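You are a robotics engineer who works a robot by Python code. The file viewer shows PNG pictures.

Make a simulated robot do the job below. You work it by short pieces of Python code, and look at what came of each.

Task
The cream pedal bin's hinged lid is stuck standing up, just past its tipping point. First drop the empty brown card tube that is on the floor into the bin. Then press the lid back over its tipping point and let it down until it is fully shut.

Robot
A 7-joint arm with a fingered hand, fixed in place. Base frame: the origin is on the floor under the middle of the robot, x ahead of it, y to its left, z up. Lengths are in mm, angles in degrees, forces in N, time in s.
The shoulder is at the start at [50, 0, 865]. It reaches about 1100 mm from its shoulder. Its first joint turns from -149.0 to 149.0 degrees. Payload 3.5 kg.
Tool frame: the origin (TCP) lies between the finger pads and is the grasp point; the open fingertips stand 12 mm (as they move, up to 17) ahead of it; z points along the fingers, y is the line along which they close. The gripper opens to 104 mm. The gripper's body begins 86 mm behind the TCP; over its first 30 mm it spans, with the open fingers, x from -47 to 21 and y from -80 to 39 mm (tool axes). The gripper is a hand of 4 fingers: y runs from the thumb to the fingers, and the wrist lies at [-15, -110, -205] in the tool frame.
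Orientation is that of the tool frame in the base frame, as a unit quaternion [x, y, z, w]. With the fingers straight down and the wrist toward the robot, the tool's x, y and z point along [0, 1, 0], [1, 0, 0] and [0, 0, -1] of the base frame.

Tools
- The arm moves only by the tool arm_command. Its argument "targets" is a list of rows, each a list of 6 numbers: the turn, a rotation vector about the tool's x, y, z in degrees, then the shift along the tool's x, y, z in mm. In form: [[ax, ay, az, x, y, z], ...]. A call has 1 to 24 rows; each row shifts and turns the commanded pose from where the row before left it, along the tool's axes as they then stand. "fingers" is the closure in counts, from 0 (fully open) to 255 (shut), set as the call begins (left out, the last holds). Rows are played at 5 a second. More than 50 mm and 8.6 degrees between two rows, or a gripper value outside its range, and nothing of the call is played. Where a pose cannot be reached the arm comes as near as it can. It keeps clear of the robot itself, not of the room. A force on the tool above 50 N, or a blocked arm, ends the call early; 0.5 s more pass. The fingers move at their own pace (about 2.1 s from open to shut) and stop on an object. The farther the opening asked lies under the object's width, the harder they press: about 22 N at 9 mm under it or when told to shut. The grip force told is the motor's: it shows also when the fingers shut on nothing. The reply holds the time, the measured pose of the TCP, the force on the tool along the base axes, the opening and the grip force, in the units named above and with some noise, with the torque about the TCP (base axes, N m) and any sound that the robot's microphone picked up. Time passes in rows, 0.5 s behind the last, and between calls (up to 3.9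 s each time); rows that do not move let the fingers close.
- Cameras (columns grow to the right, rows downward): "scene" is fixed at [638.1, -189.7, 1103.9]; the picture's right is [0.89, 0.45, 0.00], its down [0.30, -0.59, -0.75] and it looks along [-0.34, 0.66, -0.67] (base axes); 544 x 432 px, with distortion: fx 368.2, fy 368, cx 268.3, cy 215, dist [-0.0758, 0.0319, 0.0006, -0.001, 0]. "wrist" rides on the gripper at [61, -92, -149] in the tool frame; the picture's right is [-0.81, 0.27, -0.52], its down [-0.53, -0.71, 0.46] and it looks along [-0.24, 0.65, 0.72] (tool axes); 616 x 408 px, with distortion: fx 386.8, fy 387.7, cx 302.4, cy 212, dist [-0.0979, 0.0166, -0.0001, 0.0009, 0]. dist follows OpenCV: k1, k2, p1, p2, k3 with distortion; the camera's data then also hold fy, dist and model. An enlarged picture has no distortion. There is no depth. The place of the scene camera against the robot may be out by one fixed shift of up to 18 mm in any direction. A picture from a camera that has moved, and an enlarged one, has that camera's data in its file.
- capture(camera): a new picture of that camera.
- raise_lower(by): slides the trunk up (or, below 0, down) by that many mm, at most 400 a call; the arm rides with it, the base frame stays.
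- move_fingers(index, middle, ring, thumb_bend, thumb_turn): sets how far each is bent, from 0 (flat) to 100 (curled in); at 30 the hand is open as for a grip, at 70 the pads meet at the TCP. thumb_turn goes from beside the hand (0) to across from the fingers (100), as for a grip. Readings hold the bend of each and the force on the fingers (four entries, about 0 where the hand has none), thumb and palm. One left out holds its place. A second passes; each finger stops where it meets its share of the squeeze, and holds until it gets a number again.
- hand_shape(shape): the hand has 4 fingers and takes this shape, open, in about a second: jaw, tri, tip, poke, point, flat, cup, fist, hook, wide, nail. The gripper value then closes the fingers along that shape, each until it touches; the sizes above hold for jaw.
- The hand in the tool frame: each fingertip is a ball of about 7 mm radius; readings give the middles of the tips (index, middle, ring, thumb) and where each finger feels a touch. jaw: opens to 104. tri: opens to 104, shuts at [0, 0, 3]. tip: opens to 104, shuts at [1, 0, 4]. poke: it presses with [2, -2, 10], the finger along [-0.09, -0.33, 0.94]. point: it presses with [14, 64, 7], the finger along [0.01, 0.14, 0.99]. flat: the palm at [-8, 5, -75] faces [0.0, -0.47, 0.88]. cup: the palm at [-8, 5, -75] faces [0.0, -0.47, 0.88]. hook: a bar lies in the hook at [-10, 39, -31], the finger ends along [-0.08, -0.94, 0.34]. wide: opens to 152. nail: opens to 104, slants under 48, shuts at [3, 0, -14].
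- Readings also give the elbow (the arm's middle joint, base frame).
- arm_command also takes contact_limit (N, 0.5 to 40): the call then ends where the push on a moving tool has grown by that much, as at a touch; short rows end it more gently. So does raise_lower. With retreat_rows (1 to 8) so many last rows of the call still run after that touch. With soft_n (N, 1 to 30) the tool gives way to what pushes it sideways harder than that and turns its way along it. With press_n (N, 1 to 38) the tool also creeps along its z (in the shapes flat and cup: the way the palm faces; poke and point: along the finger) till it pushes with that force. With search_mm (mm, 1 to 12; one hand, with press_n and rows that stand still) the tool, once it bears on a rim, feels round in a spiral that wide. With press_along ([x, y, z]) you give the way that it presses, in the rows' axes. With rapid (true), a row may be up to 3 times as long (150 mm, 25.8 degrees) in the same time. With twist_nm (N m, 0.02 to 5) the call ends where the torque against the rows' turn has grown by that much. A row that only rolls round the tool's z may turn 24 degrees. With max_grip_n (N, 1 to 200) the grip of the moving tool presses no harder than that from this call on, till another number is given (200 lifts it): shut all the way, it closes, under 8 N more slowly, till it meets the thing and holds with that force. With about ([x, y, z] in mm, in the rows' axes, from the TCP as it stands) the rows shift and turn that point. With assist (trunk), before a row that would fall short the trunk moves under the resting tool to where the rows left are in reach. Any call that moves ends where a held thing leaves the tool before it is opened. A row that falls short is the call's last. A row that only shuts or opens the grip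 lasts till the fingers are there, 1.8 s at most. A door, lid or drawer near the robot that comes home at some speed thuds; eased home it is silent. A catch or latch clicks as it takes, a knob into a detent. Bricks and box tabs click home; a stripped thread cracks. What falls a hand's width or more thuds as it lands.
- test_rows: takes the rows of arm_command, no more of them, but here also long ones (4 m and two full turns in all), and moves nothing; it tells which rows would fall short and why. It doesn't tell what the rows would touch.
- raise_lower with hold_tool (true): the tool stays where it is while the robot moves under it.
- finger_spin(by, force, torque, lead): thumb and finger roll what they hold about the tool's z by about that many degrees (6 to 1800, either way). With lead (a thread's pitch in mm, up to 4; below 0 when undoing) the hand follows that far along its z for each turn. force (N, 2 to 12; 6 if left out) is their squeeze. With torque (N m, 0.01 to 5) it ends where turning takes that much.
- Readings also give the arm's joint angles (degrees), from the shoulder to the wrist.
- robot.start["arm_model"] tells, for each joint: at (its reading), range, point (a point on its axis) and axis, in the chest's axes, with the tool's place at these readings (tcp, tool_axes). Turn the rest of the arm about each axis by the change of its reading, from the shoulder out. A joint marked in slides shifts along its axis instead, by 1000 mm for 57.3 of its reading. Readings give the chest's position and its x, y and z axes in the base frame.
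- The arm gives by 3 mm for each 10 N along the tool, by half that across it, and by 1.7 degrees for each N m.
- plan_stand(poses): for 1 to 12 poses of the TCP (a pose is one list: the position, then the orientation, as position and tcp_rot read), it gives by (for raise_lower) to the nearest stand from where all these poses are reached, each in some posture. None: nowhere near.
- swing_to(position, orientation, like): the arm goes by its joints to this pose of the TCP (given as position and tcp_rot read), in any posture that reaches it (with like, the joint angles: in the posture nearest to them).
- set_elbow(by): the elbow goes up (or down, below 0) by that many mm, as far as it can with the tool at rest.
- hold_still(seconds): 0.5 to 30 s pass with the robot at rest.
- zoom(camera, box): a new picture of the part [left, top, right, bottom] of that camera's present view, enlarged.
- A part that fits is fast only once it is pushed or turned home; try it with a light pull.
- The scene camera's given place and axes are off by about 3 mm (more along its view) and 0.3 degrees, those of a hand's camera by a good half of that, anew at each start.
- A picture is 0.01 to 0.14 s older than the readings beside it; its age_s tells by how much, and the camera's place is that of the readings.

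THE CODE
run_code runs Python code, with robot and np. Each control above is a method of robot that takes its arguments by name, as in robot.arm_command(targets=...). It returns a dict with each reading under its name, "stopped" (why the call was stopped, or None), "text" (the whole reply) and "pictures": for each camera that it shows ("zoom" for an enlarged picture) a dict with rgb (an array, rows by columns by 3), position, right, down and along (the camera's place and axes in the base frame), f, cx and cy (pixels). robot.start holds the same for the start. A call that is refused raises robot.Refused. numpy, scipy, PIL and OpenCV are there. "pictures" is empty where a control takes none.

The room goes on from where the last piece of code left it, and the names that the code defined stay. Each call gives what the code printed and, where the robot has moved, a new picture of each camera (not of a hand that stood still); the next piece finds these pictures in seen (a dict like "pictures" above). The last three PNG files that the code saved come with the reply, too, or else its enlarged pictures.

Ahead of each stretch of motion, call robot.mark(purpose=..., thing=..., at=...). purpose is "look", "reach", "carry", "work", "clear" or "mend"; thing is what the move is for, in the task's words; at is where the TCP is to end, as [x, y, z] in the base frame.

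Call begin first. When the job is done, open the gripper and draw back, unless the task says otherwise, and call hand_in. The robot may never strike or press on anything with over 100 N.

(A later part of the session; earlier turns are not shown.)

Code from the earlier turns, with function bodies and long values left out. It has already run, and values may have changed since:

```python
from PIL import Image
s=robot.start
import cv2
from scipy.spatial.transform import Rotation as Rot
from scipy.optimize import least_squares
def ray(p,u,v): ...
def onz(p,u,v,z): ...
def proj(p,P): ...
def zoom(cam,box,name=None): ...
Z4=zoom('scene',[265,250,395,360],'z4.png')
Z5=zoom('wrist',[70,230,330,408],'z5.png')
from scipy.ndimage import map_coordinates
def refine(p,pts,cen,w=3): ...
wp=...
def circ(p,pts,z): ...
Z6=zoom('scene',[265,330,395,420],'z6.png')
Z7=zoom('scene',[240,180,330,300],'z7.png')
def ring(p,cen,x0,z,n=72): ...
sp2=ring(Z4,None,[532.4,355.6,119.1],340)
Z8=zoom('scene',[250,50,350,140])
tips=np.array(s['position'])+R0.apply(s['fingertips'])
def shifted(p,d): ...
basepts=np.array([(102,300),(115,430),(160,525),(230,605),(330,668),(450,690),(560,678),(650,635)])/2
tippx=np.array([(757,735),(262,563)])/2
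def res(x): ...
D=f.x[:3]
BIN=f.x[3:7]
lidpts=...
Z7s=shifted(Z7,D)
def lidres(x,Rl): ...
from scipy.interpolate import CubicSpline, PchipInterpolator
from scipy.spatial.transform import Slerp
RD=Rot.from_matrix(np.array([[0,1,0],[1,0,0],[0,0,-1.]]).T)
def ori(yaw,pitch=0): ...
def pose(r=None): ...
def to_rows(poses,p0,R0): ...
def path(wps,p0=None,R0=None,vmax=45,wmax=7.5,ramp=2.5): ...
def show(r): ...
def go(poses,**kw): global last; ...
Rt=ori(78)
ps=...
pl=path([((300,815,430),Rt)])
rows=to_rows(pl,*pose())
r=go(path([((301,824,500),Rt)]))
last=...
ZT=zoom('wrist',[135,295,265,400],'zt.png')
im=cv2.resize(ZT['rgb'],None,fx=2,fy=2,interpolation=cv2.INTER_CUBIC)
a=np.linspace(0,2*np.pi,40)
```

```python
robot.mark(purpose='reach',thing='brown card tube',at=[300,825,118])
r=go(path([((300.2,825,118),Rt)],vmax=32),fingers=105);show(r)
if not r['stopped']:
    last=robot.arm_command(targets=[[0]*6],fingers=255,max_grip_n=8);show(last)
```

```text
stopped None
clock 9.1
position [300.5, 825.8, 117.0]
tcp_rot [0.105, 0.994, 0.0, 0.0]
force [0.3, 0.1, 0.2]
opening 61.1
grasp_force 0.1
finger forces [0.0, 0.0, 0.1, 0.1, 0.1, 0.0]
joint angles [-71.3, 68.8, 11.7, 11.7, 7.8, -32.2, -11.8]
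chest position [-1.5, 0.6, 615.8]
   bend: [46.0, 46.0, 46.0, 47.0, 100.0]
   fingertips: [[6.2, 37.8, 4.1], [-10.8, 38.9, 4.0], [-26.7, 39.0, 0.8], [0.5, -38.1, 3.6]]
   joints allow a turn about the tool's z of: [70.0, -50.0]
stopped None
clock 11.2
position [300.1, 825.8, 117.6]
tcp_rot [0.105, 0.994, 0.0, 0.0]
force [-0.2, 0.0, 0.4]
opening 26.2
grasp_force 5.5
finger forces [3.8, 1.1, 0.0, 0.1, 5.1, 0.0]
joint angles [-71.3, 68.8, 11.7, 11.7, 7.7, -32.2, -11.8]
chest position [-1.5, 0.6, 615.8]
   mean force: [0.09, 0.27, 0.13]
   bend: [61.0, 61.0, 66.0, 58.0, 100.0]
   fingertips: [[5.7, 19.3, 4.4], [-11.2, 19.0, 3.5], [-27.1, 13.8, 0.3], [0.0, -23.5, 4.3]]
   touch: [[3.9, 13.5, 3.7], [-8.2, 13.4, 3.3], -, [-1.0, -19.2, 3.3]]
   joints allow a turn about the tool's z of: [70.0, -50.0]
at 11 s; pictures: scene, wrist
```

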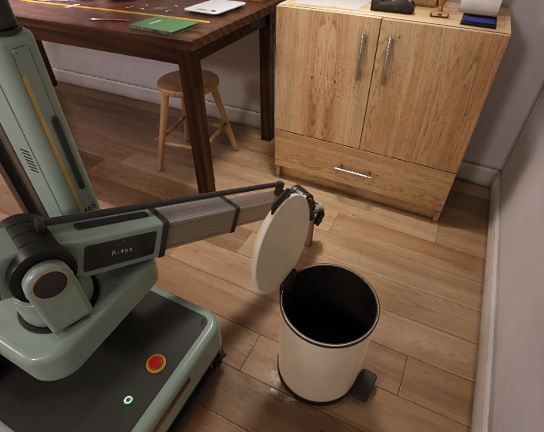

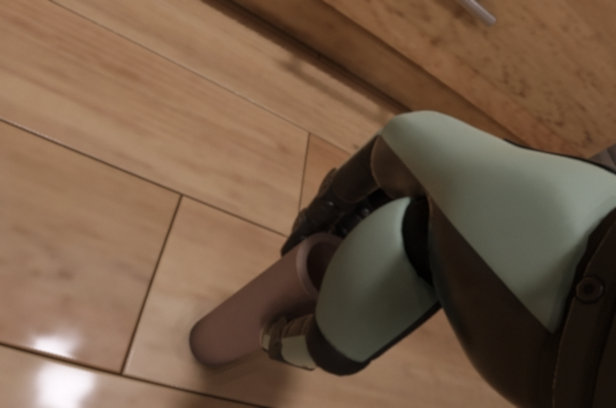

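```python
def tri(obs):
    A=np.zeros((3,3));b=np.zeros(3)
    for p,u,v in obs:
        o,d=ray(p,u,v);M=np.eye(3)-np.outer(d,d);A+=M;b+=M@o
    X=np.linalg.solve(A,b)
    return X,[np.linalg.norm(np.cross(X-ray(p,u,v)[0],ray(p,u,v)[1])) for p,u,v in obs]
print('tab +y top corner',tri([(Z7s,563/2,62/2),(Z5,608/2,632/2)]))
print('tab +y base outer',tri([(Z7s,560/2,110/2),(Z5,540/2,630/2)]))
for z in(355,365,375):
    a1=onz(Z7s,508/2,765/2,z);a2=onz(Z7s,607/2,640/2,z);b1=onz(Z7s,528/2,772/2,z);b2=onz(Z7s,625/2,650/2,z)
    print(z,a1,a2,b1,b2,np.degrees(np.arctan2(-(a2-a1)[0],(a2-a1)[1])))
for z in(630,640):
    a1=onz(Z7s,452/2,172/2,z);a2=onz(Z7s,563/2,62/2,z);print(a1,a2,np.degrees(np.arctan2(-(a2-a1)[0],(a2-a1)[1])))
Z6s=shifted(Z6,D)
for z in (20,35):
    pp=np.array([onz(Z6s,u/2,v/2,z) for u,v in[(805,372),(935,440),(840,665),(705,600)]]);print(pp,np.degrees(np.arctan2(*(pp.mean(0)[:2]-BIN[:2])[::-1])))
# lid cloud
def lidcloud(ang=95,yaw=-4,H=np.array([410,354,362.])):
    fw=np.array([np.cos(np.radians(yaw)),np.sin(np.radians(yaw)),0]);ax=np.cross([0,0,1],fw)
    u=fw*np.cos(np.radians(ang))+np.array([0,0,np.sin(np.radians(ang))]);n=np.cross(u,ax);pts=[]
    for rr in np.linspace(0,125,9):
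        for a in np.linspace(0,2*np.pi,48):
            for h in(0,25): pts.append(H+u*(127+rr*np.cos(a))+ax*rr*np.sin(a)+n*h)
    for yy in np.linspace(-38,38,6): pts.append(H+u*280+ax*yy+n*10)
    return np.array(pts)
LC=lidcloud()
a=np.linspace(0,2*np.pi,72);RIM=np.stack([BIN[0]+120*np.cos(a),BIN[1]+120*np.sin(a),350+0*a],1)
def segd(C,a,b):
    t=np.clip((C-a)@(b-a)/max((b-a)@(b-a),1e-9),0,1);return np.linalg.norm(C-a-t[:,None]*(b-a),axis=1).min()
def clear(p,R,shz,C):
    sh=np.array([50,0,shz]);T=lambda v:p+R.apply(v);w=T([-15,-110,-205])
    d=w-sh;hx=R.apply([0,.6,.8])
    return dict(arm=segd(C,sh,w)-75,hand=segd(C,w,T([-10,0,-85]))-50,cam=segd(C,T([61,-92,-149]),T([50,-110,-180]))-35,fing=min(segd(C,T([0,-60,0]),T([0,-50,-90])),segd(C,T([-10,65,0]),T([-10,65,-50]))-20)-10,tube=segd(C,T([0,0,-27]),T([0,0,118]))-18,L=np.linalg.norm(d),el=np.degrees(np.arcsin(d[2]/np.linalg.norm(d))),j6=np.degrees(np.arccos(hx@d/np.linalg.norm(d))))
p1=pose()[0]+[0,0,250]
wps=[((430,680,600),ori(80)),((535,470,650),ori(83)),((545,352,580),ori(85)),((545,345,430),ori(85))]
pl=path(wps,p1,pose()[1])
for p,R in pl: print(p,{k:int(v) for k,v in clear(p,R,865,np.r_[LC,RIM]).items()})
```

```text
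tab +y top corner (array([384.75, 391.78, 617.38]), [np.float64(0.015687734089387336), np.float64(0.01568773408928226)])
tab +y base outer (array([383.82, 398.06, 594.14]), [np.float64(1.8971439976745494), np.float64(1.897143997674472)])
355 [402.35 329.21 355.  ] [410.42 396.83 355.  ] [409.91 329.65 355.  ] [418.22 395.49 355.  ] -6.80741220767174
365 [405.43 322.25 365.  ] [413.4  388.98 365.  ] [412.89 322.68 365.  ] [421.09 387.65 365.  ] -6.8074122076717565
375 [408.51 315.28 375.  ] [416.37 381.12 375.  ] [415.87 315.71 375.  ] [423.96 379.81 375.  ] -6.807412207671797
[384.28 316.62 630.  ] [391.14 376.73 630.  ] -6.502955269107911
[389.5  305.95 640.  ] [396.21 364.8  640.  ] -6.502955269107908
[[660.67 392.11  20.  ]
 [710.05 388.78  20.  ]
 [700.24 296.54  20.  ]
 [652.1  296.4   20.  ]] -1.3025448550767682
[[660.32 384.    35.  ]
 [709.03 380.72  35.  ]
 [699.35 289.74  35.  ]
 [651.87 289.61  35.  ]] -4.131890083736883
[306.36 821.74 383.42] {'arm': 106, 'hand': 207, 'cam': 255, 'fing': 293, 'tube': 337, 'L': 802, 'el': -20, 'j6': 33}
[319.09 812.26 414.59] {'arm': 106, 'hand': 203, 'cam': 246, 'fing': 278, 'tube': 321, 'L': 787, 'el': -18, 'j6': 35}
[335.46 797.86 452.47] {'arm': 102, 'hand': 201, 'cam': 238, 'fing': 256, 'tube': 302, 'L': 769, 'el': -15, 'j6': 38}
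[352.5  780.51 488.8 ] {'arm': 101, 'hand': 202, 'cam': 230, 'fing': 234, 'tube': 282, 'L': 751, 'el': -13, 'j6': 41}
[370.41 760.03 523.  ] {'arm': 103, 'hand': 205, 'cam': 224, 'fing': 212, 'tube': 261, 'L': 734, 'el': -10, 'j6': 44}
[389.46 736.14 554.25] {'arm': 106, 'hand': 207, 'cam': 218, 'fing': 192, 'tube': 237, 'L': 716, 'el': -8, 'j6': 46}
[409.95 708.51 581.17] {'arm': 110, 'hand': 201, 'cam': 208, 'fing': 174, 'tube': 210, 'L': 699, 'el': -6, 'j6': 49}
[432.12 676.92 601.55] {'arm': 113, 'hand': 194, 'cam': 195, 'fing': 152, 'tube': 181, 'L': 683, 'el': -4, 'j6': 52}
[455.16 642.74 616.09] {'arm': 117, 'hand': 186, 'cam': 174, 'fing': 133, 'tube': 152, 'L': 668, 'el': -3, 'j6': 54}
[477.57 607.1  627.87] {'arm': 124, 'hand': 179, 'cam': 156, 'fing': 122, 'tube': 128, 'L': 654, 'el': -2, 'j6': 56}
[498.54 569.97 637.49] {'arm': 133, 'hand': 171, 'cam': 144, 'fing': 119, 'tube': 112, 'L': 641, 'el': -2, 'j6': 59}
[517.02 531.06 644.89] {'arm': 139, 'hand': 167, 'cam': 140, 'fing': 123, 'tube': 106, 'L': 628, 'el': -1, 'j6': 61}
[531.08 489.95 649.38] {'arm': 147, 'hand': 160, 'cam': 143, 'fing': 130, 'tube': 109, 'L': 613, 'el': 0, 'j6': 63}
[537.68 447.07 646.78] {'arm': 154, 'hand': 149, 'cam': 144, 'fing': 135, 'tube': 117, 'L': 594, 'el': -1, 'j6': 65}
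[541.33 406.45 631.26] {'arm': 154, 'hand': 139, 'cam': 135, 'fing': 138, 'tube': 122, 'L': 576, 'el': -2, 'j6': 66}
[543.96 370.15 607.24] {'arm': 151, 'hand': 133, 'cam': 122, 'fing': 135, 'tube': 125, 'L': 564, 'el': -5, 'j6': 66}
[545.   350.76 569.74] {'arm': 137, 'hand': 122, 'cam': 105, 'fing': 133, 'tube': 124, 'L': 562, 'el': -9, 'j6': 64}
[545.   347.34 526.15] {'arm': 115, 'hand': 116, 'cam': 88, 'fing': 130, 'tube': 101, 'L': 569, 'el': -13, 'j6': 61}
[545.   345.63 482.46] {'arm': 97, 'hand': 112, 'cam': 68, 'fing': 111, 'tube': 87, 'L': 580, 'el': -17, 'j6': 57}
[545.   345.07 447.49] {'arm': 79, 'hand': 109, 'cam': 58, 'fing': 79, 'tube': 86, 'L': 591, 'el': -21, 'j6': 55}
[545. 345. 430.] {'arm': 70, 'hand': 108, 'cam': 56, 'fing': 64, 'tube': 86, 'L': 598, 'el': -22, 'j6': 54}
at 11 s; pictures: none, as the robot has not moved
```

```python
robot.mark(purpose='carry',thing='brown card tube into the bin',at=[542,345,430])
last=robot.raise_lower(by=250);show(last)
ff=last['finger forces']
if not last['stopped'] and ff[4]>2 and last['opening']>18:
    wps=[((430,680,590),ori(80)),((535,470,630),ori(83)),((543,352,565),ori(85)),((542,345,430),ori(85))]
    r=go(path(wps));show(r)
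```

```text
stopped None
clock 14.6
position [299.9, 825.8, 367.8]
tcp_rot [0.105, 0.994, 0.0, 0.0]
force [0.4, 0.2, -0.1]
opening 25.3
grasp_force 8.0
finger forces [5.5, 1.7, 0.1, 0.0, 7.0, 0.0]
joint angles [-71.3, 69.1, 11.7, 11.7, 7.7, -32.5, -11.8]
chest position [0.3, 1.3, 861.6]
   bend: [61.0, 61.0, 66.0, 57.0, 100.0]
   fingertips: [[6.1, 17.7, 3.6], [-11.2, 19.0, 3.5], [-27.1, 13.8, 0.3], [0.0, -23.5, 4.3]]
   touch: [[4.3, 14.4, 4.0], [-9.3, 13.3, 4.7], -, [-2.0, -18.7, 2.9]]
stopped None
clock 19.1
position [542.9, 343.9, 429.5]
tcp_rot [0.042, 0.999, 0.0, -0.001]
force [-0.3, 0.0, 0.0]
opening 25.1
grasp_force 8.4
finger forces [5.5, 1.8, 0.1, 0.1, 6.9, 0.1]
joint angles [-24.9, 67.5, 5.6, 5.6, 40.1, -54.4, -80.4]
chest position [-0.8, 1.1, 861.2]
   bend: [61.0, 61.0, 66.0, 58.0, 100.0]
   fingertips: [[6.1, 17.7, 3.6], [-11.2, 19.0, 3.5], [-27.1, 13.8, 0.3], [0.0, -23.5, 4.3]]
   touch: [[4.4, 13.6, 4.5], [-10.2, 13.2, 4.3], -, [-0.8, -17.9, 2.9]]
   joints allow a turn about the tool's z of: [50.0, -120.0]
at 19 s; pictures: scene, wrist
```

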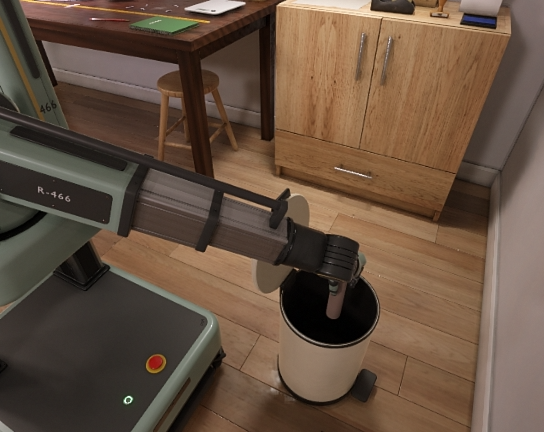

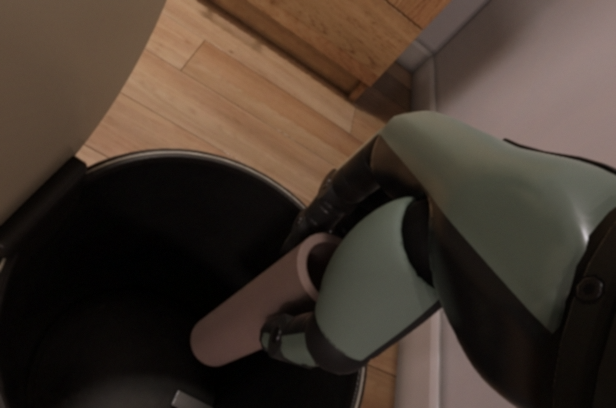

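```python
Wb=seen['wrist']
robot.mark(purpose='clear',thing='brown card tube',at=[542,345,430])
last=robot.arm_command(targets=[[0]*6],fingers=115);show(last)
```

```text
stopped None
clock 20.6
position [543.1, 342.6, 429.6]
tcp_rot [0.041, 0.999, 0.0, 0.0]
force [-0.6, 0.6, -0.3]
opening 57.6
grasp_force 0.0
finger forces [0.1, 0.0, 0.0, 0.0, 0.1, 0.1]
joint angles [-24.9, 67.6, 5.6, 5.6, 40.0, -54.4, -80.4]
chest position [-0.9, 1.1, 861.2]
   mean force: [-0.04, -0.13, 0.01]
   bend: [48.0, 48.0, 48.0, 48.0, 100.0]
   fingertips: [[6.1, 35.2, 5.0], [-11.7, 36.5, 4.1], [-27.2, 36.0, 0.3], [0.3, -36.7, 3.1]]
   joints allow a turn about the tool's z of: [50.0, -120.0]
   heard: thud
at 21 s; pictures: scene, wrist
```

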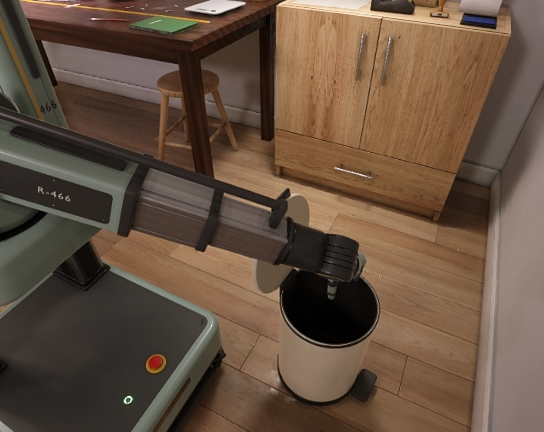

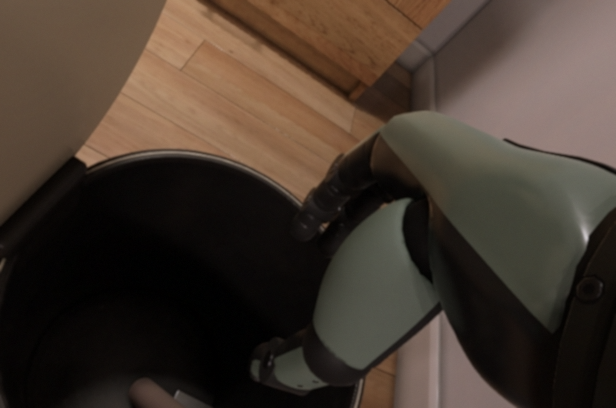

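```python
ZH=zoom('wrist',[0,100,260,280],'zh.png')
ZL=zoom('wrist',[0,0,260,180],'zl.png')
W2=seen['wrist']
g=(255*(W2['rgb']/255.)**0.5).astype(np.uint8)
Image.fromarray(g).resize((1232,816),Image.BICUBIC).save('w2.png')
```

```text
at 21 s; pictures: zh.png, zl.png, w2.png
```

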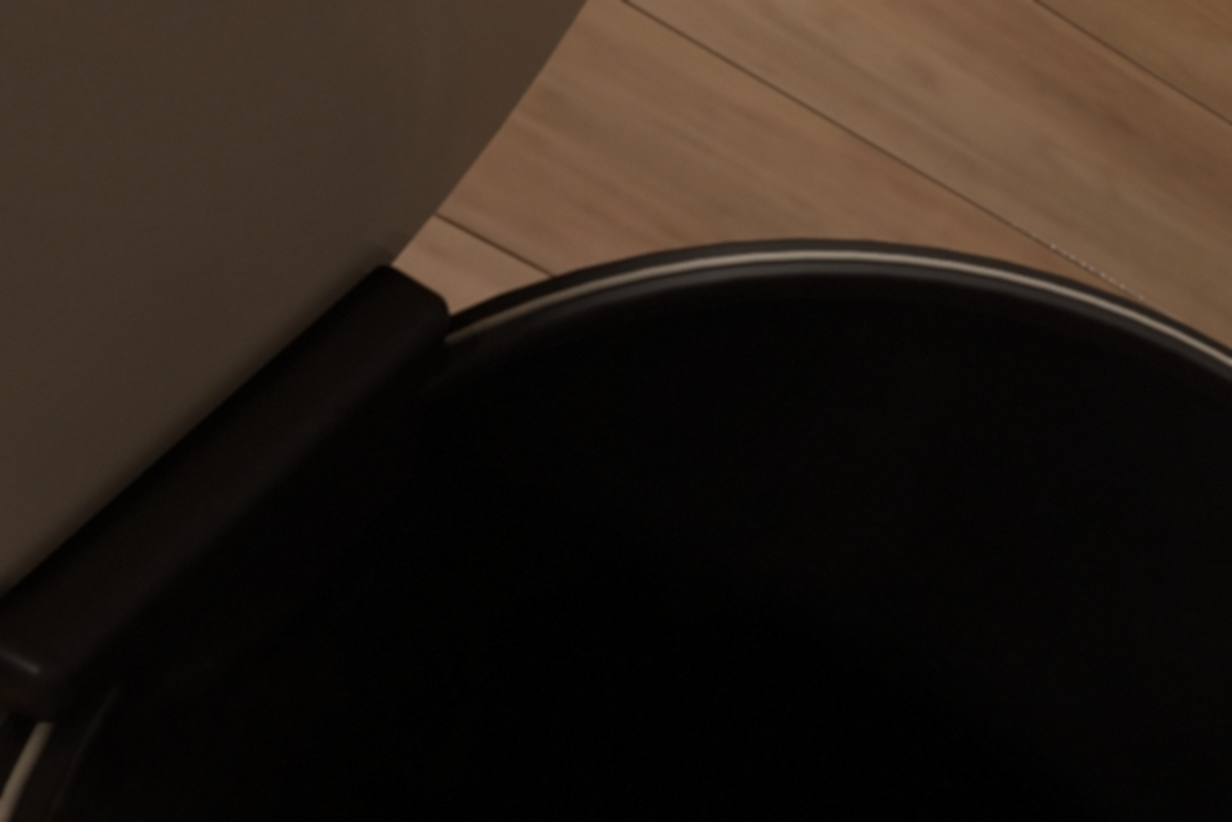

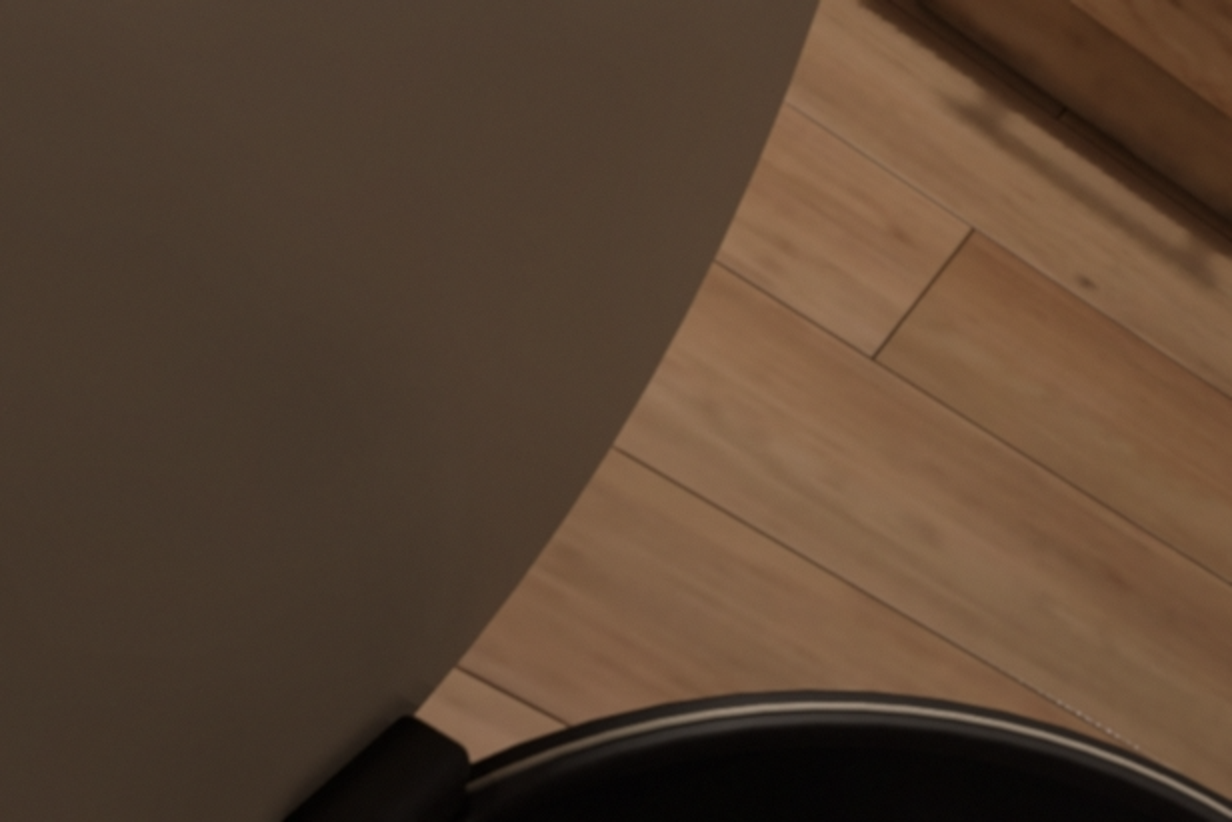

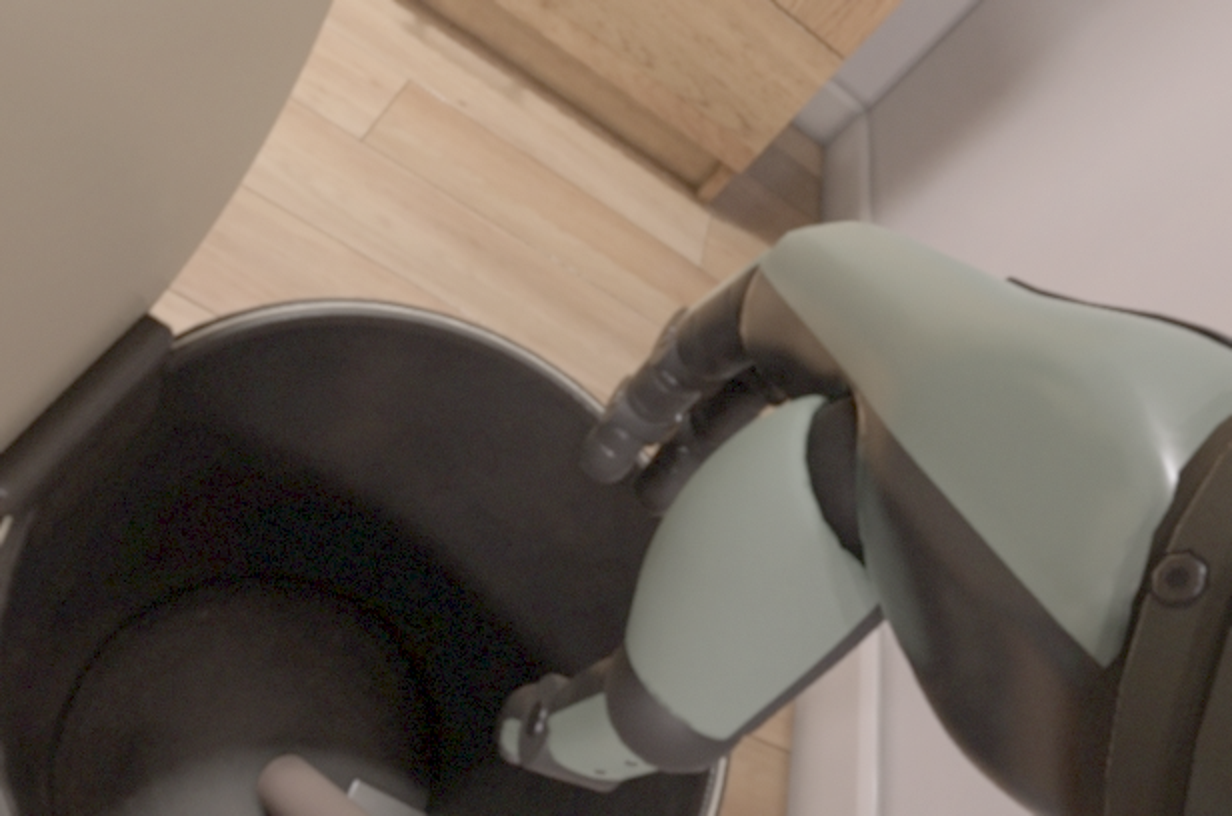

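```python
wp2=ring(W2,None,[529.6,346.9,119.7],348.5,n=120)
e=np.array([np.hypot(*(onz(W2,u,v,348.5)[:2]-BIN[:2])) for u,v in wp2]);print(len(wp2),e)
wp3=refine(ZH,[(470,331),(600,288),(800,258),(1000,279),(1200,346),(25,770)],(700,1200),3)
wp3=np.r_[wp3]
def res(x):
    cx,cy,z,r=x;out=[]
    for p,pts in((shifted(Z4,D),sp2[::6]),(Z5,wp),(ZH,wp3),(W2,np.array([(719,770),(712,805),(540,358),(590,402)])/2)):
        for u,v in pts:
            P=onz(p,u,v,z); out.append(np.hypot(P[0]-cx,P[1]-cy)-r)
    return np.array(out)
f=least_squares(res,BIN);print(f.x,f.fun)
# lid underside edge, subpixel in the scene view
def edgefit(p,pts,cen,w=5):
    g=p['rgb'].astype(float).mean(2);out=[]
    for q in pts:
        n=q-np.array(cen);n/=np.linalg.norm(n)
        t=np.linspace(-w,w,41);xy=q+t[:,None]*n
        v=map_coordinates(g,[xy[:,1],xy[:,0]],order=1);d=np.abs(np.gradient(v));out.append(xy[d.argmax()])
    return np.array(out)
lp=edgefit(Z7,np.delete(lidpts,[6,7],0),(262,235),2)
lw=np.array([(820,0),(786,100),(716,260),(614,447),(530,570),(456,666)])/2
def lidres(x):
    c=x[:3];yaw,ang=np.radians(x[3:5]);Rl=x[5]
    fw=np.array([np.cos(yaw),np.sin(yaw),0]);n=-fw*np.sin(ang)+np.array([0,0,np.cos(ang)])
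    out=[]
    for p,pts in((Z7s,lp),(ZL,lw)):
      for u,v in pts:
        o,d=ray(p,u,v);P=o+d*((c-o)@n)/(d@n);out.append(np.linalg.norm(P-c)-Rl)
    return np.array(out)
f=least_squares(lidres,[400,355,480,-5,95,122],loss='soft_l1');print(f.x,f.fun);LID=f.x
print('hinge block +y rear',tri([(Z7s,607/2,640/2),(ZH,385/2,264/2)]))
print('hinge block +y front',tri([(Z7s,625/2,650/2),(ZH,445/2,302/2)]))
print('hinge block -y front',tri([(Z7s,522/2,771/2),(ZH,32/2,668/2)]))
c=LID[:3];yaw,ang=np.radians(LID[3:5]);fw=np.array([np.cos(yaw),np.sin(yaw),0]);ax=np.cross([0,0,1],fw);u=fw*np.cos(ang)+np.array([0,0,np.sin(ang)]);n=np.cross(u,ax)
for off in(3,6,9):
  for nm,(a,b) in dict(bl=(452,252),br=(583,115),tl=(455,185),tr=(573,66)).items():
    o,d=ray(Z7s,a/2,b/2);P=o+d*((c+n*off-o)@n)/(d@n);print(off,nm,P,(P-c)@u,(P-c)@ax)
```

```text
33 [119.31 119.91 120.11 120.11 120.31 120.31 120.51 120.51 120.51 120.71
 120.71 120.71 120.71 120.91 120.71 121.11 121.11 121.11 121.11 121.11
 121.1  121.1  121.1  121.1  121.1  120.9  120.9  120.89 120.08 116.08
 117.12 117.12 116.92]
[528.44 346.06 349.6  119.43] [ 1.16  0.96  1.01  0.05 -0.53 -1.12 -0.69 -0.48  0.11  0.67  1.   -0.51
  0.12  0.38  0.51  0.77  0.67 -0.72 -0.71 -0.43 -0.68  0.25  0.45  0.56
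  0.61  0.5  -0.74 -2.61 -2.43  2.57 -0.7 ]
[399.91 355.23 482.27  -5.39  94.43 122.45] [-1.79 -1.12  0.17  2.62 -0.12  0.01 -0.46  0.65  2.39 -0.19 -0.25 -0.72
 -2.22  2.62  1.38  0.25 -0.58  0.38  0.45  0.43 -0.5  -0.98]
hinge block +y rear (array([409.13, 397.33, 354.59]), [np.float64(1.130788031386855), np.float64(1.1307880313866832)])
hinge block +y front (array([416.37, 399.1 , 350.32]), [np.float64(0.5095492635315583), np.float64(0.5095492635314832)])
hinge block -y front (array([408.76, 327.69, 356.94]), [np.float64(0.307013276816789), np.float64(0.30701327681687746)])
3 bl [384.21 317.3  599.19] 117.50651648443379 -39.23254552233268
3 br [391.49 393.47 597.99] 116.2988357220624 37.27729337779557
3 tl [382.91 321.48 620.98] 139.36358928724167 -35.19573948560627
3 tr [389.37 388.73 619.58] 137.95596019702091 32.35865006878642
6 bl [381.98 321.89 594.63] 113.16431352997945 -34.878604705084506
6 br [389.32 398.73 593.42] 111.94588940050899 42.3118555244581
6 tl [380.66 326.1  616.62] 135.21582393927042 -30.805887779891968
6 tr [387.18 393.94 615.2 ] 133.79567276827567 37.349456620142284
9 bl [379.74 326.47 590.07] 108.8221105755249 -30.524663887836223
9 br [387.15 403.99 588.85] 107.59294307895546 47.34641767112062
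9 tl [378.42 330.72 612.25] 131.06805859129904 -26.416036074177544
9 tr [384.99 399.16 610.82] 129.63538533953042 42.34026317149815
at 21 s; pictures: none, as the robot has not moved
```

```python
YAW=-5.4;fw=np.array([np.cos(np.radians(YAW)),np.sin(np.radians(YAW)),0]);ax=np.cross([0,0,1],fw);ez=np.array([0,0,1.])
H=np.array([403.9,357.8,357.])
def L2B(al,r,h,y=0):
    a=np.radians(al);u=fw*np.cos(a)+ez*np.sin(a);n=np.cross(u,ax)
    return H+u*r+n*(h-6)+ax*y
def lidcloud2(al):
    pts=[L2B(al,125.2+rr*np.cos(a),h,rr*np.sin(a)) for rr in np.linspace(0,122.5,7) for a in np.linspace(0,2*np.pi,40) for h in(0,10+15*(1-(rr/122.5)**2))]
    pts+=[L2B(al,264,h,y) for y in np.linspace(-38,38,7) for h in(3,10)]
    return np.array(pts)
LC=lidcloud2(94.4)
Rl0=ori(YAW,0)
above=L2B(94.4,300,7,7);print(above)
wps=[((540,345,530),ori(75)),((505,355,640),ori(42)),((430,364,680),ori(8)),(above,Rl0)]
pl=path(wps)
for p,R in pl: print(p,{k:int(v) for k,v in clear(p,R,861,np.r_[LC,RIM]).items()})
def fingerpose(al,r,h,th,g):
    R=ori(YAW,th);return L2B(al,r,h,7)-R.apply([0,g/2+7,4]),R
arc=[fingerpose(al,245+15*(1-al/94.4),-7,58*(1-al/94.4),32) for al in(90,60,30,0)]
arc.append((arc[-1][0]+fw*30,arc[-1][1]))
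for p,R in arc: print(p,{k:int(v) for k,v in clear(p,R,861,np.r_[RIM]).items()})
print(len(pl));print(robot.test_rows(targets=to_rows(pl+arc,*pose()))['text'])
```

```text
[380.65 367.03 656.04]
[543.   342.85 447.  ] {'arm': 85, 'hand': 106, 'cam': 57, 'fing': 80, 'tube': 87, 'L': 585, 'el': -20, 'j6': 54}
[542.27 343.52 481.78] {'arm': 99, 'hand': 108, 'cam': 63, 'fing': 111, 'tube': 89, 'L': 568, 'el': -17, 'j6': 55}
[540.31 344.81 525.21] {'arm': 116, 'hand': 109, 'cam': 70, 'fing': 124, 'tube': 105, 'L': 547, 'el': -13, 'j6': 55}
[536.73 346.5  557.7 ] {'arm': 127, 'hand': 110, 'cam': 78, 'fing': 115, 'tube': 115, 'L': 527, 'el': -10, 'j6': 53}
[530.29 348.68 586.09] {'arm': 138, 'hand': 111, 'cam': 92, 'fing': 104, 'tube': 110, 'L': 508, 'el': -7, 'j6': 52}
[521.71 351.13 610.62] {'arm': 148, 'hand': 112, 'cam': 108, 'fing': 91, 'tube': 104, 'L': 491, 'el': -5, 'j6': 51}
[511.83 353.55 630.24] {'arm': 156, 'hand': 113, 'cam': 125, 'fing': 78, 'tube': 95, 'L': 477, 'el': -3, 'j6': 51}
[501.33 355.69 644.28] {'arm': 162, 'hand': 113, 'cam': 137, 'fing': 65, 'tube': 85, 'L': 465, 'el': -1, 'j6': 51}
[488.74 357.7  656.56] {'arm': 169, 'hand': 112, 'cam': 150, 'fing': 55, 'tube': 74, 'L': 455, 'el': 0, 'j6': 53}
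[473.69 359.66 667.35] {'arm': 177, 'hand': 110, 'cam': 162, 'fing': 48, 'tube': 59, 'L': 446, 'el': 1, 'j6': 56}
[456.43 361.56 675.45] {'arm': 186, 'hand': 107, 'cam': 172, 'fing': 46, 'tube': 43, 'L': 438, 'el': 2, 'j6': 60}
[437.19 363.38 679.67] {'arm': 193, 'hand': 103, 'cam': 179, 'fing': 49, 'tube': 24, 'L': 433, 'el': 3, 'j6': 64}
[414.76 365.1  676.03] {'arm': 195, 'hand': 93, 'cam': 181, 'fing': 51, 'tube': 2, 'L': 428, 'el': 2, 'j6': 69}
[392.48 366.4  663.6 ] {'arm': 191, 'hand': 78, 'cam': 176, 'fing': 52, 'tube': -12, 'L': 425, 'el': 1, 'j6': 73}
[380.65 367.03 656.04] {'arm': 189, 'hand': 70, 'cam': 173, 'fing': 38, 'tube': -12, 'L': 423, 'el': 0, 'j6': 74}
[394.82 365.69 607.78] {'arm': 406, 'hand': 292, 'cam': 390, 'fing': 229, 'tube': 123, 'L': 436, 'el': -5, 'j6': 69}
[520.52 353.81 579.43] {'arm': 390, 'hand': 274, 'cam': 368, 'fing': 187, 'tube': 119, 'L': 559, 'el': -5, 'j6': 73}
[615.97 344.78 491.09] {'arm': 294, 'hand': 157, 'cam': 279, 'fing': 71, 'tube': 97, 'L': 705, 'el': -11, 'j6': 80}
[654.65 341.13 365.62] {'arm': 172, 'hand': 48, 'cam': 161, 'fing': 26, 'tube': -6, 'L': 837, 'el': -20, 'j6': 88}
[684.51 338.31 365.62] {'arm': 184, 'hand': 73, 'cam': 176, 'fing': 50, 'tube': -10, 'L': 862, 'el': -19, 'j6': 88}
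15
every row is in reach
fingertips at the last pose, as now bent (base frame): [[699.0, 345.0, 332.0], [698.0, 328.0, 332.0], [700.0, 311.0, 334.0], [661.0, 342.0, 395.0]]
at 21 s; pictures: scene, wrist
```

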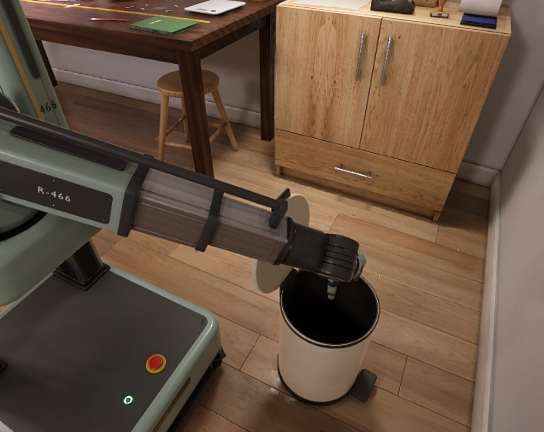

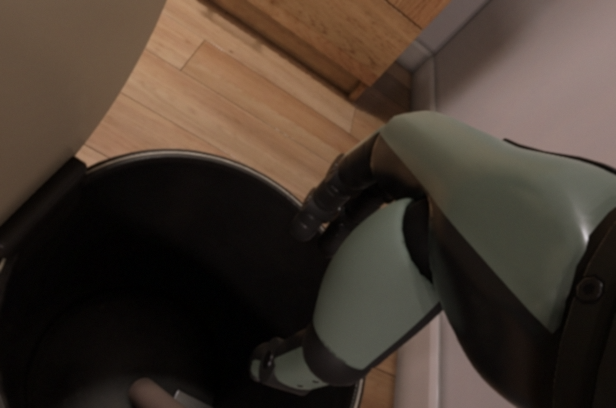

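```python
tgt=L2B(94.4,241,7,7)
robot.mark(purpose='reach',thing="pedal bin's lid",at=[round(float(v)) for v in tgt])
r=go(pl,fingers=168);show(r)
ZA=zoom('wrist',[120,180,400,408],'za.png')
ZB=zoom('scene',[245,135,345,235],'zb.png')
```

```text
stopped None
clock 24.6
position [379.6, 369.1, 656.2]
tcp_rot [0.741, 0.671, 0.002, -0.001]
force [0.6, -0.4, -0.8]
opening 36.1
grasp_force 0.0
finger forces [0.1, 0.0, 0.0, 0.0, 0.0, 0.0]
joint angles [-59.0, 89.9, 0.7, 0.7, -34.4, -74.7, 69.4]
chest position [-1.2, 1.2, 861.2]
   bend: [56.0, 56.0, 56.0, 56.0, 100.0]
   fingertips: [[6.5, 25.5, 3.4], [-10.6, 24.8, 4.0], [-26.7, 24.6, -0.5], [-0.2, -24.7, 3.5]]
   joints allow a turn about the tool's z of: [70.0, -10.0]
at 25 s; pictures: scene, wrist, za.png, zb.png
```

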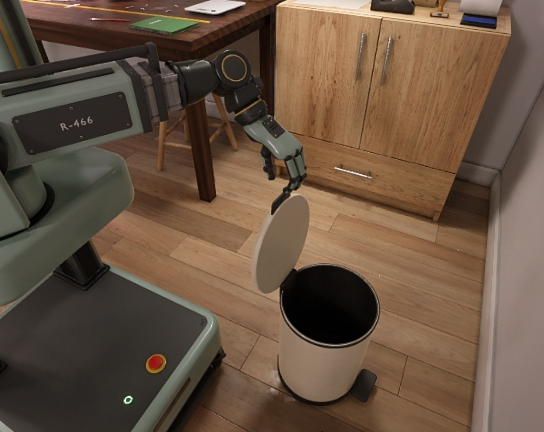

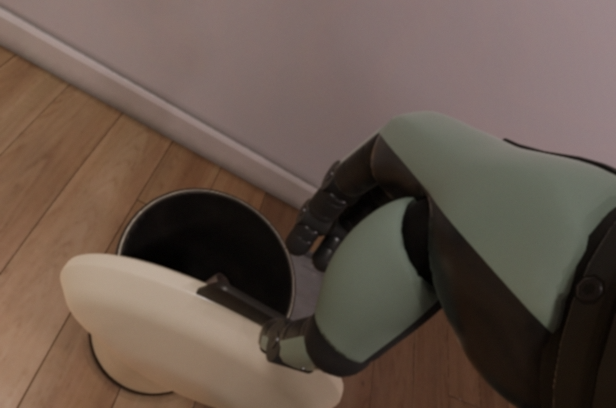

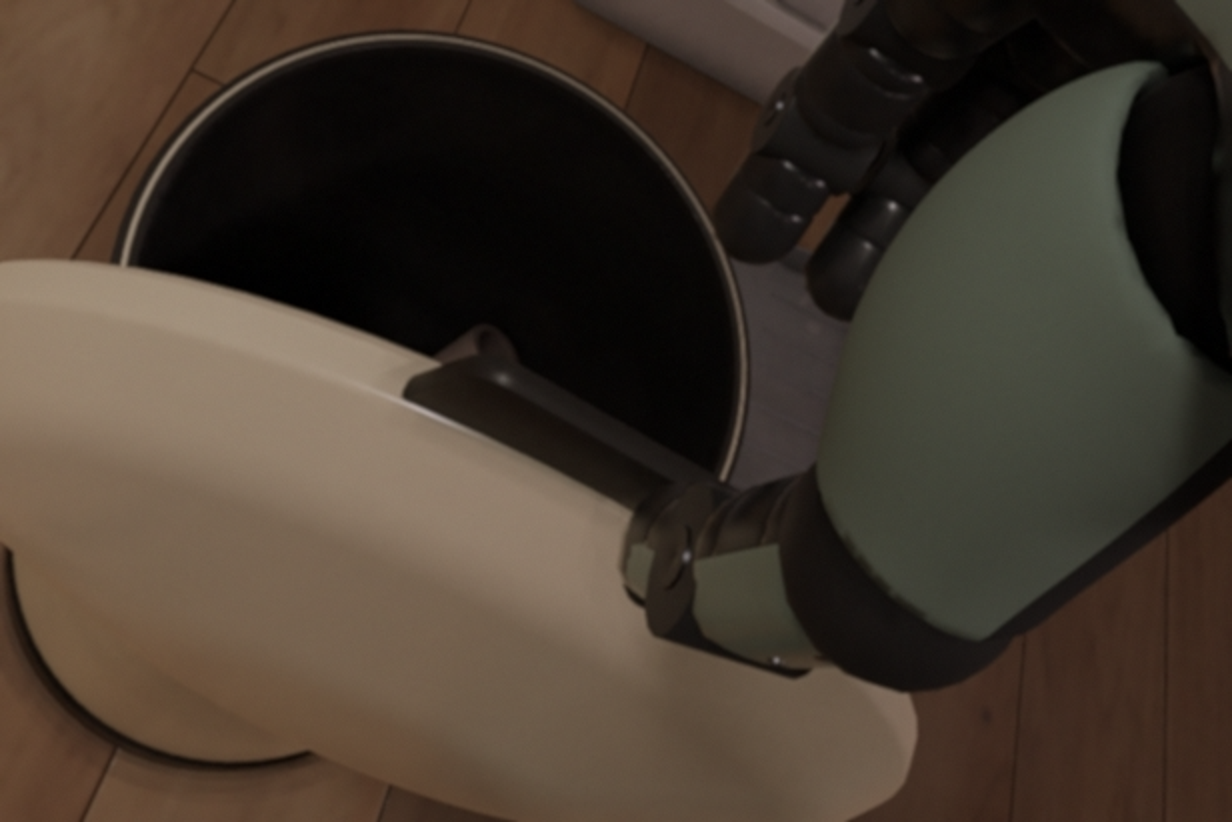

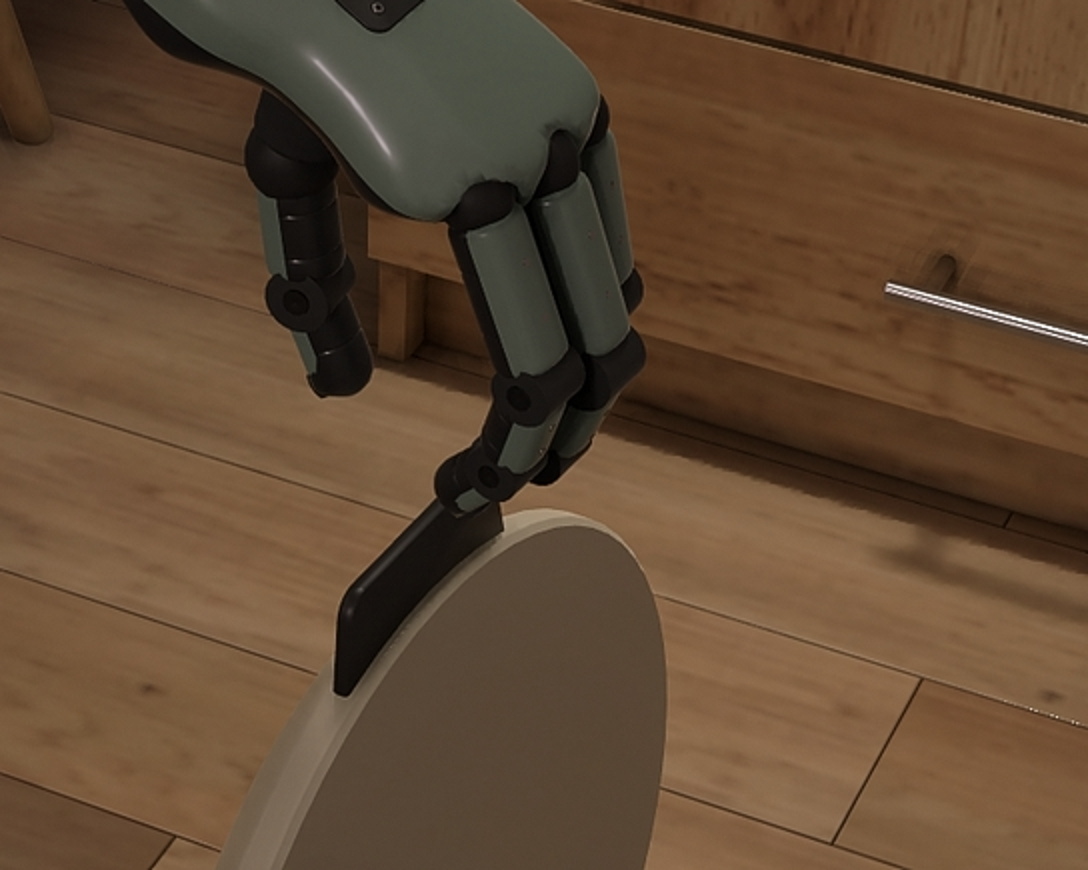

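```python
def overlay(p,al,name,extra=None):
    im=cv2.resize((255*(p['rgb']/255.)**0.7).astype(np.uint8),None,fx=2,fy=2,interpolation=cv2.INTER_CUBIC)
    def dots(P,col):
        for q in proj(p,P): cv2.circle(im,(int(q[0]*2+.5),int(q[1]*2+.5)),2,col,-1)
    a=np.linspace(0,2*np.pi,90)
    dots([L2B(al,125.2+122.5*np.cos(t),0,122.5*np.sin(t)) for t in a],(0,255,0))
    dots([L2B(al,125.2+122.5*np.cos(t),10,122.5*np.sin(t)) for t in a],(0,120,255))
    for h,col in((3,(255,0,0)),(10,(255,255,0))):
        dots([L2B(al,264,h,y) for y in np.linspace(-38,38,15)]+[L2B(al,r,h,y) for y in(-38,38) for r in np.linspace(242,264,6)],col)
    dots(np.stack([528.5+119.4*np.cos(a),346+119.4*np.sin(a),349.6+0*a],1),(255,0,255))
    pp,R=pose()
    for t in last['fingertips']:
        X=pp+R.apply(t);q=proj(p,X)[0];rad=7*p['f']/((X-p['position'])@p['along'])
        cv2.circle(im,(int(q[0]*2+.5),int(q[1]*2+.5)),int(rad*2),(0,255,255),1)
    Image.fromarray(im).save(name)
overlay(ZA,94.4,'oa.png');overlay(shifted(ZB,D),94.4,'ob.png')
print(tri([(Z7s,563/2,62/2),(ZA,497/2,370/2)]),tri([(Z5,612/2,642/2),(ZA,503/2,377/2)]),L2B(94.4,263,8,35))
```

```text
(array([383.21, 393.62, 615.32]), [np.float64(0.7222598390628463), np.float64(0.7222598390627623)]) (array([386.41, 388.64, 605.72]), [np.float64(0.9678922722446693), np.float64(0.9678922722444898)]) [385.12 394.73 619.07]
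at 25 s; pictures: oa.png, ob.png
```

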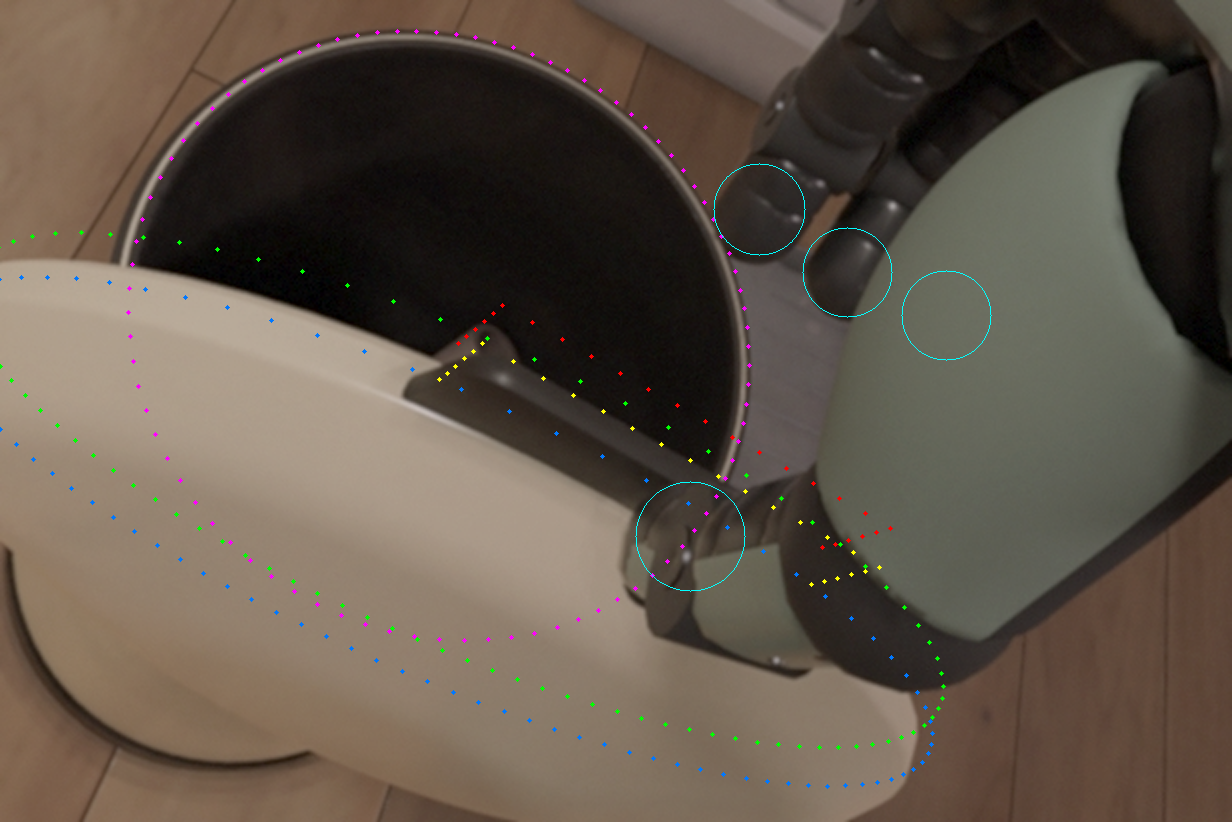

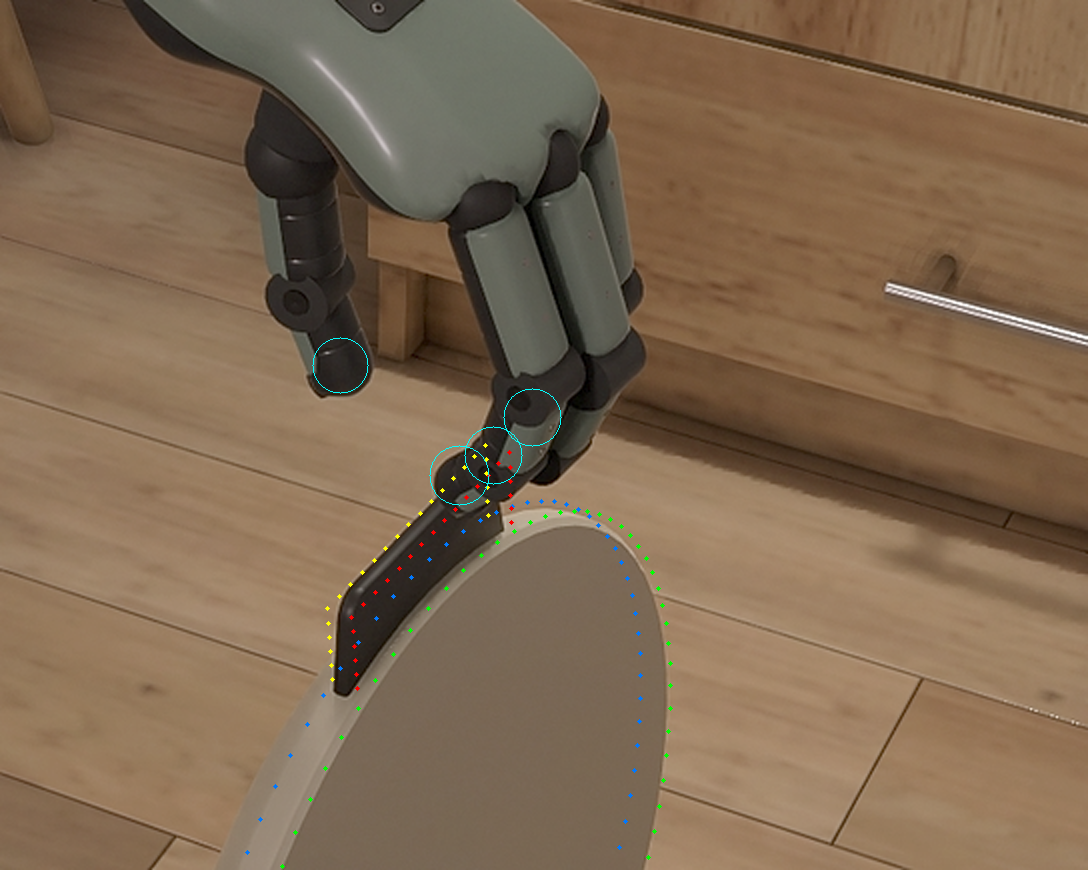

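```python
def inner_edge(p,al=94.4):
    g=cv2.GaussianBlur(p['rgb'].astype(float),(0,0),0.7);out=[]
    for t in np.radians(np.r_[25:150:8,215:335:8]):
        rr=np.linspace(108,132,97)
        xy=proj(p,[L2B(al,125.2+r*np.cos(t),0,r*np.sin(t)) for r in rr])
        v=np.stack([map_coordinates(g[...,k],[xy[:,1],xy[:,0]],order=1) for k in range(3)],1)
        d=np.linalg.norm(v-v[:8].mean(0),axis=1)
        i=np.argmax(d>12)
        if i>8: out.append(xy[i])
    return np.array(out)
lp=inner_edge(Z7s)
la=np.array([(40,260),(130,267),(220,286),(320,316),(420,353)])/2
l5=np.array([(180,445),(260,463),(350,494),(450,540),(560,596)])/2
ra=refine(ZA,[(128,250),(165,165),(240,90),(400,38),(540,68),(660,160),(730,280),(743,380),(728,465)],(440,340),4)
views=[('s',Z7,lp,shifted(Z4,0*D),sp2[::4],(563/2,62/2)),('5',Z5,l5,Z5,wp,None),('L',ZL,lw,ZH,wp3[:5],None),('A',ZA,la,ZA,ra,(497/2,370/2))]
def rotcam(p,d,w):
    q=shifted(p,d);R=Rot.from_rotvec(np.radians(w))
    for k in('right','down','along'):q[k]=R.apply(p[k])
    return q
pp,R=pose();tipsB=pp+R.apply(last['fingertips'])
def res(x):
    cx,cy,z,r=x[:4];c=x[4:7];yaw,ang=np.radians(x[7:9]);Rl=x[9];T=x[10:13];out=[]
    f_=np.array([np.cos(yaw),np.sin(yaw),0]);n=-f_*np.sin(ang)+ez*np.cos(ang)
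    for i,(nm,pl_,lpts,pr,rpts,tc) in enumerate(views):
        d=x[13+6*i:16+6*i];w=x[16+6*i:19+6*i]
        a=rotcam(pl_,d,w);b=rotcam(pr,d,w)
        for u,v in lpts:
            o,dd=ray(a,u,v);P=o+dd*((c-o)@n)/(dd@n);rad=(P-c)/np.linalg.norm(P-c)
            k=abs(dd@n)/np.hypot(dd@n,dd@rad)
            out.append((np.linalg.norm(P-c)-Rl)*k/0.5)
        for u,v in rpts:
            P=onz(b,u,v,z);out.append((np.hypot(P[0]-cx,P[1]-cy)-r)/0.5)
        if tc is not None:
            o,dd=ray(a,*tc);out+=list(np.cross(T-o,dd)/1.0)
        if nm=='s':
            out+=list(d/10)+list(w/0.3)
            out+=list(((proj(rotcam(Z8,d,w),tips[[2,3]])-tippx)*0.4/1.5).ravel())
            out+=list(((proj(rotcam(ZB,d,w),tipsB[[2,3]])-np.array([(463,480),(344,367)])/2)*0.45/1.5).ravel())
            for u,v in basepts:
                P=onz(rotcam(Z6,d,w),u,v,0);out.append(np.hypot(P[0]-cx,P[1]-cy)-x[37])
        else: out+=list(d/1.5)+list(w/0.25)
    return np.array(out)
x0=np.r_[528.5,346,349.6,119.4,LID,384,393,616,D,np.zeros(21),123.5]
f=least_squares(res,x0,loss='soft_l1');x=f.x
print('rim',x[:4],'lid',x[4:10],'tabcorner',x[10:13],'rb',x[37]);print(x[13:37].reshape(4,6));print(np.abs(f.fun).max(),f.fun.std())
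XF=x
c=x[4:7];yaw,ang=np.radians(x[7:9]);f_=np.array([np.cos(yaw),np.sin(yaw),0]);a_=np.cross(ez,f_);u=f_*np.cos(ang)+ez*np.sin(ang);n=np.cross(u,a_)
print('tab corner in lid',(x[10:13]-c)@u,(x[10:13]-c)@a_,(x[10:13]-c)@n,'lid centre off axis',(c-x[:3])@a_)
for zc in(0,1.5,3):
    A=np.array([[np.cos(ang)-1,-np.sin(ang)],[np.sin(ang),np.cos(ang)-1]]);ab=np.linalg.solve(A,[(c-x[:3])@f_,c[2]-x[2]-zc]);print(zc,ab,x[:3]+ez*(zc-ab[1])-f_*ab[0])
```

```text
rim [527.4  348.01 346.54 119.87] lid [396.31 361.28 473.68  -5.63  93.9  122.87] tabcorner [383.07 393.93 615.82] rb 124.63214839286292
[[-2.83 -7.35  7.53 -0.06  0.18 -0.08]
 [-0.57  0.74  0.09  0.19  0.13  0.07]
 [-0.7  -0.84  0.24 -0.05  0.07  0.1 ]
 [ 0.42  0.28 -0.1   0.05 -0.06  0.  ]]
1.9857947439225245 0.39247919633766704
tab corner in lid 142.91699780727154 31.19103274601122 6.66227651018816 lid centre off axis 0.3464454970117377
0 [125.26  -2.04] [402.74 360.3  348.58]
1.5 [124.56  -1.29] [403.44 360.23 349.33]
3 [123.86  -0.54] [404.13 360.16 350.08]
at 25 s; pictures: none, as the robot has not moved
```

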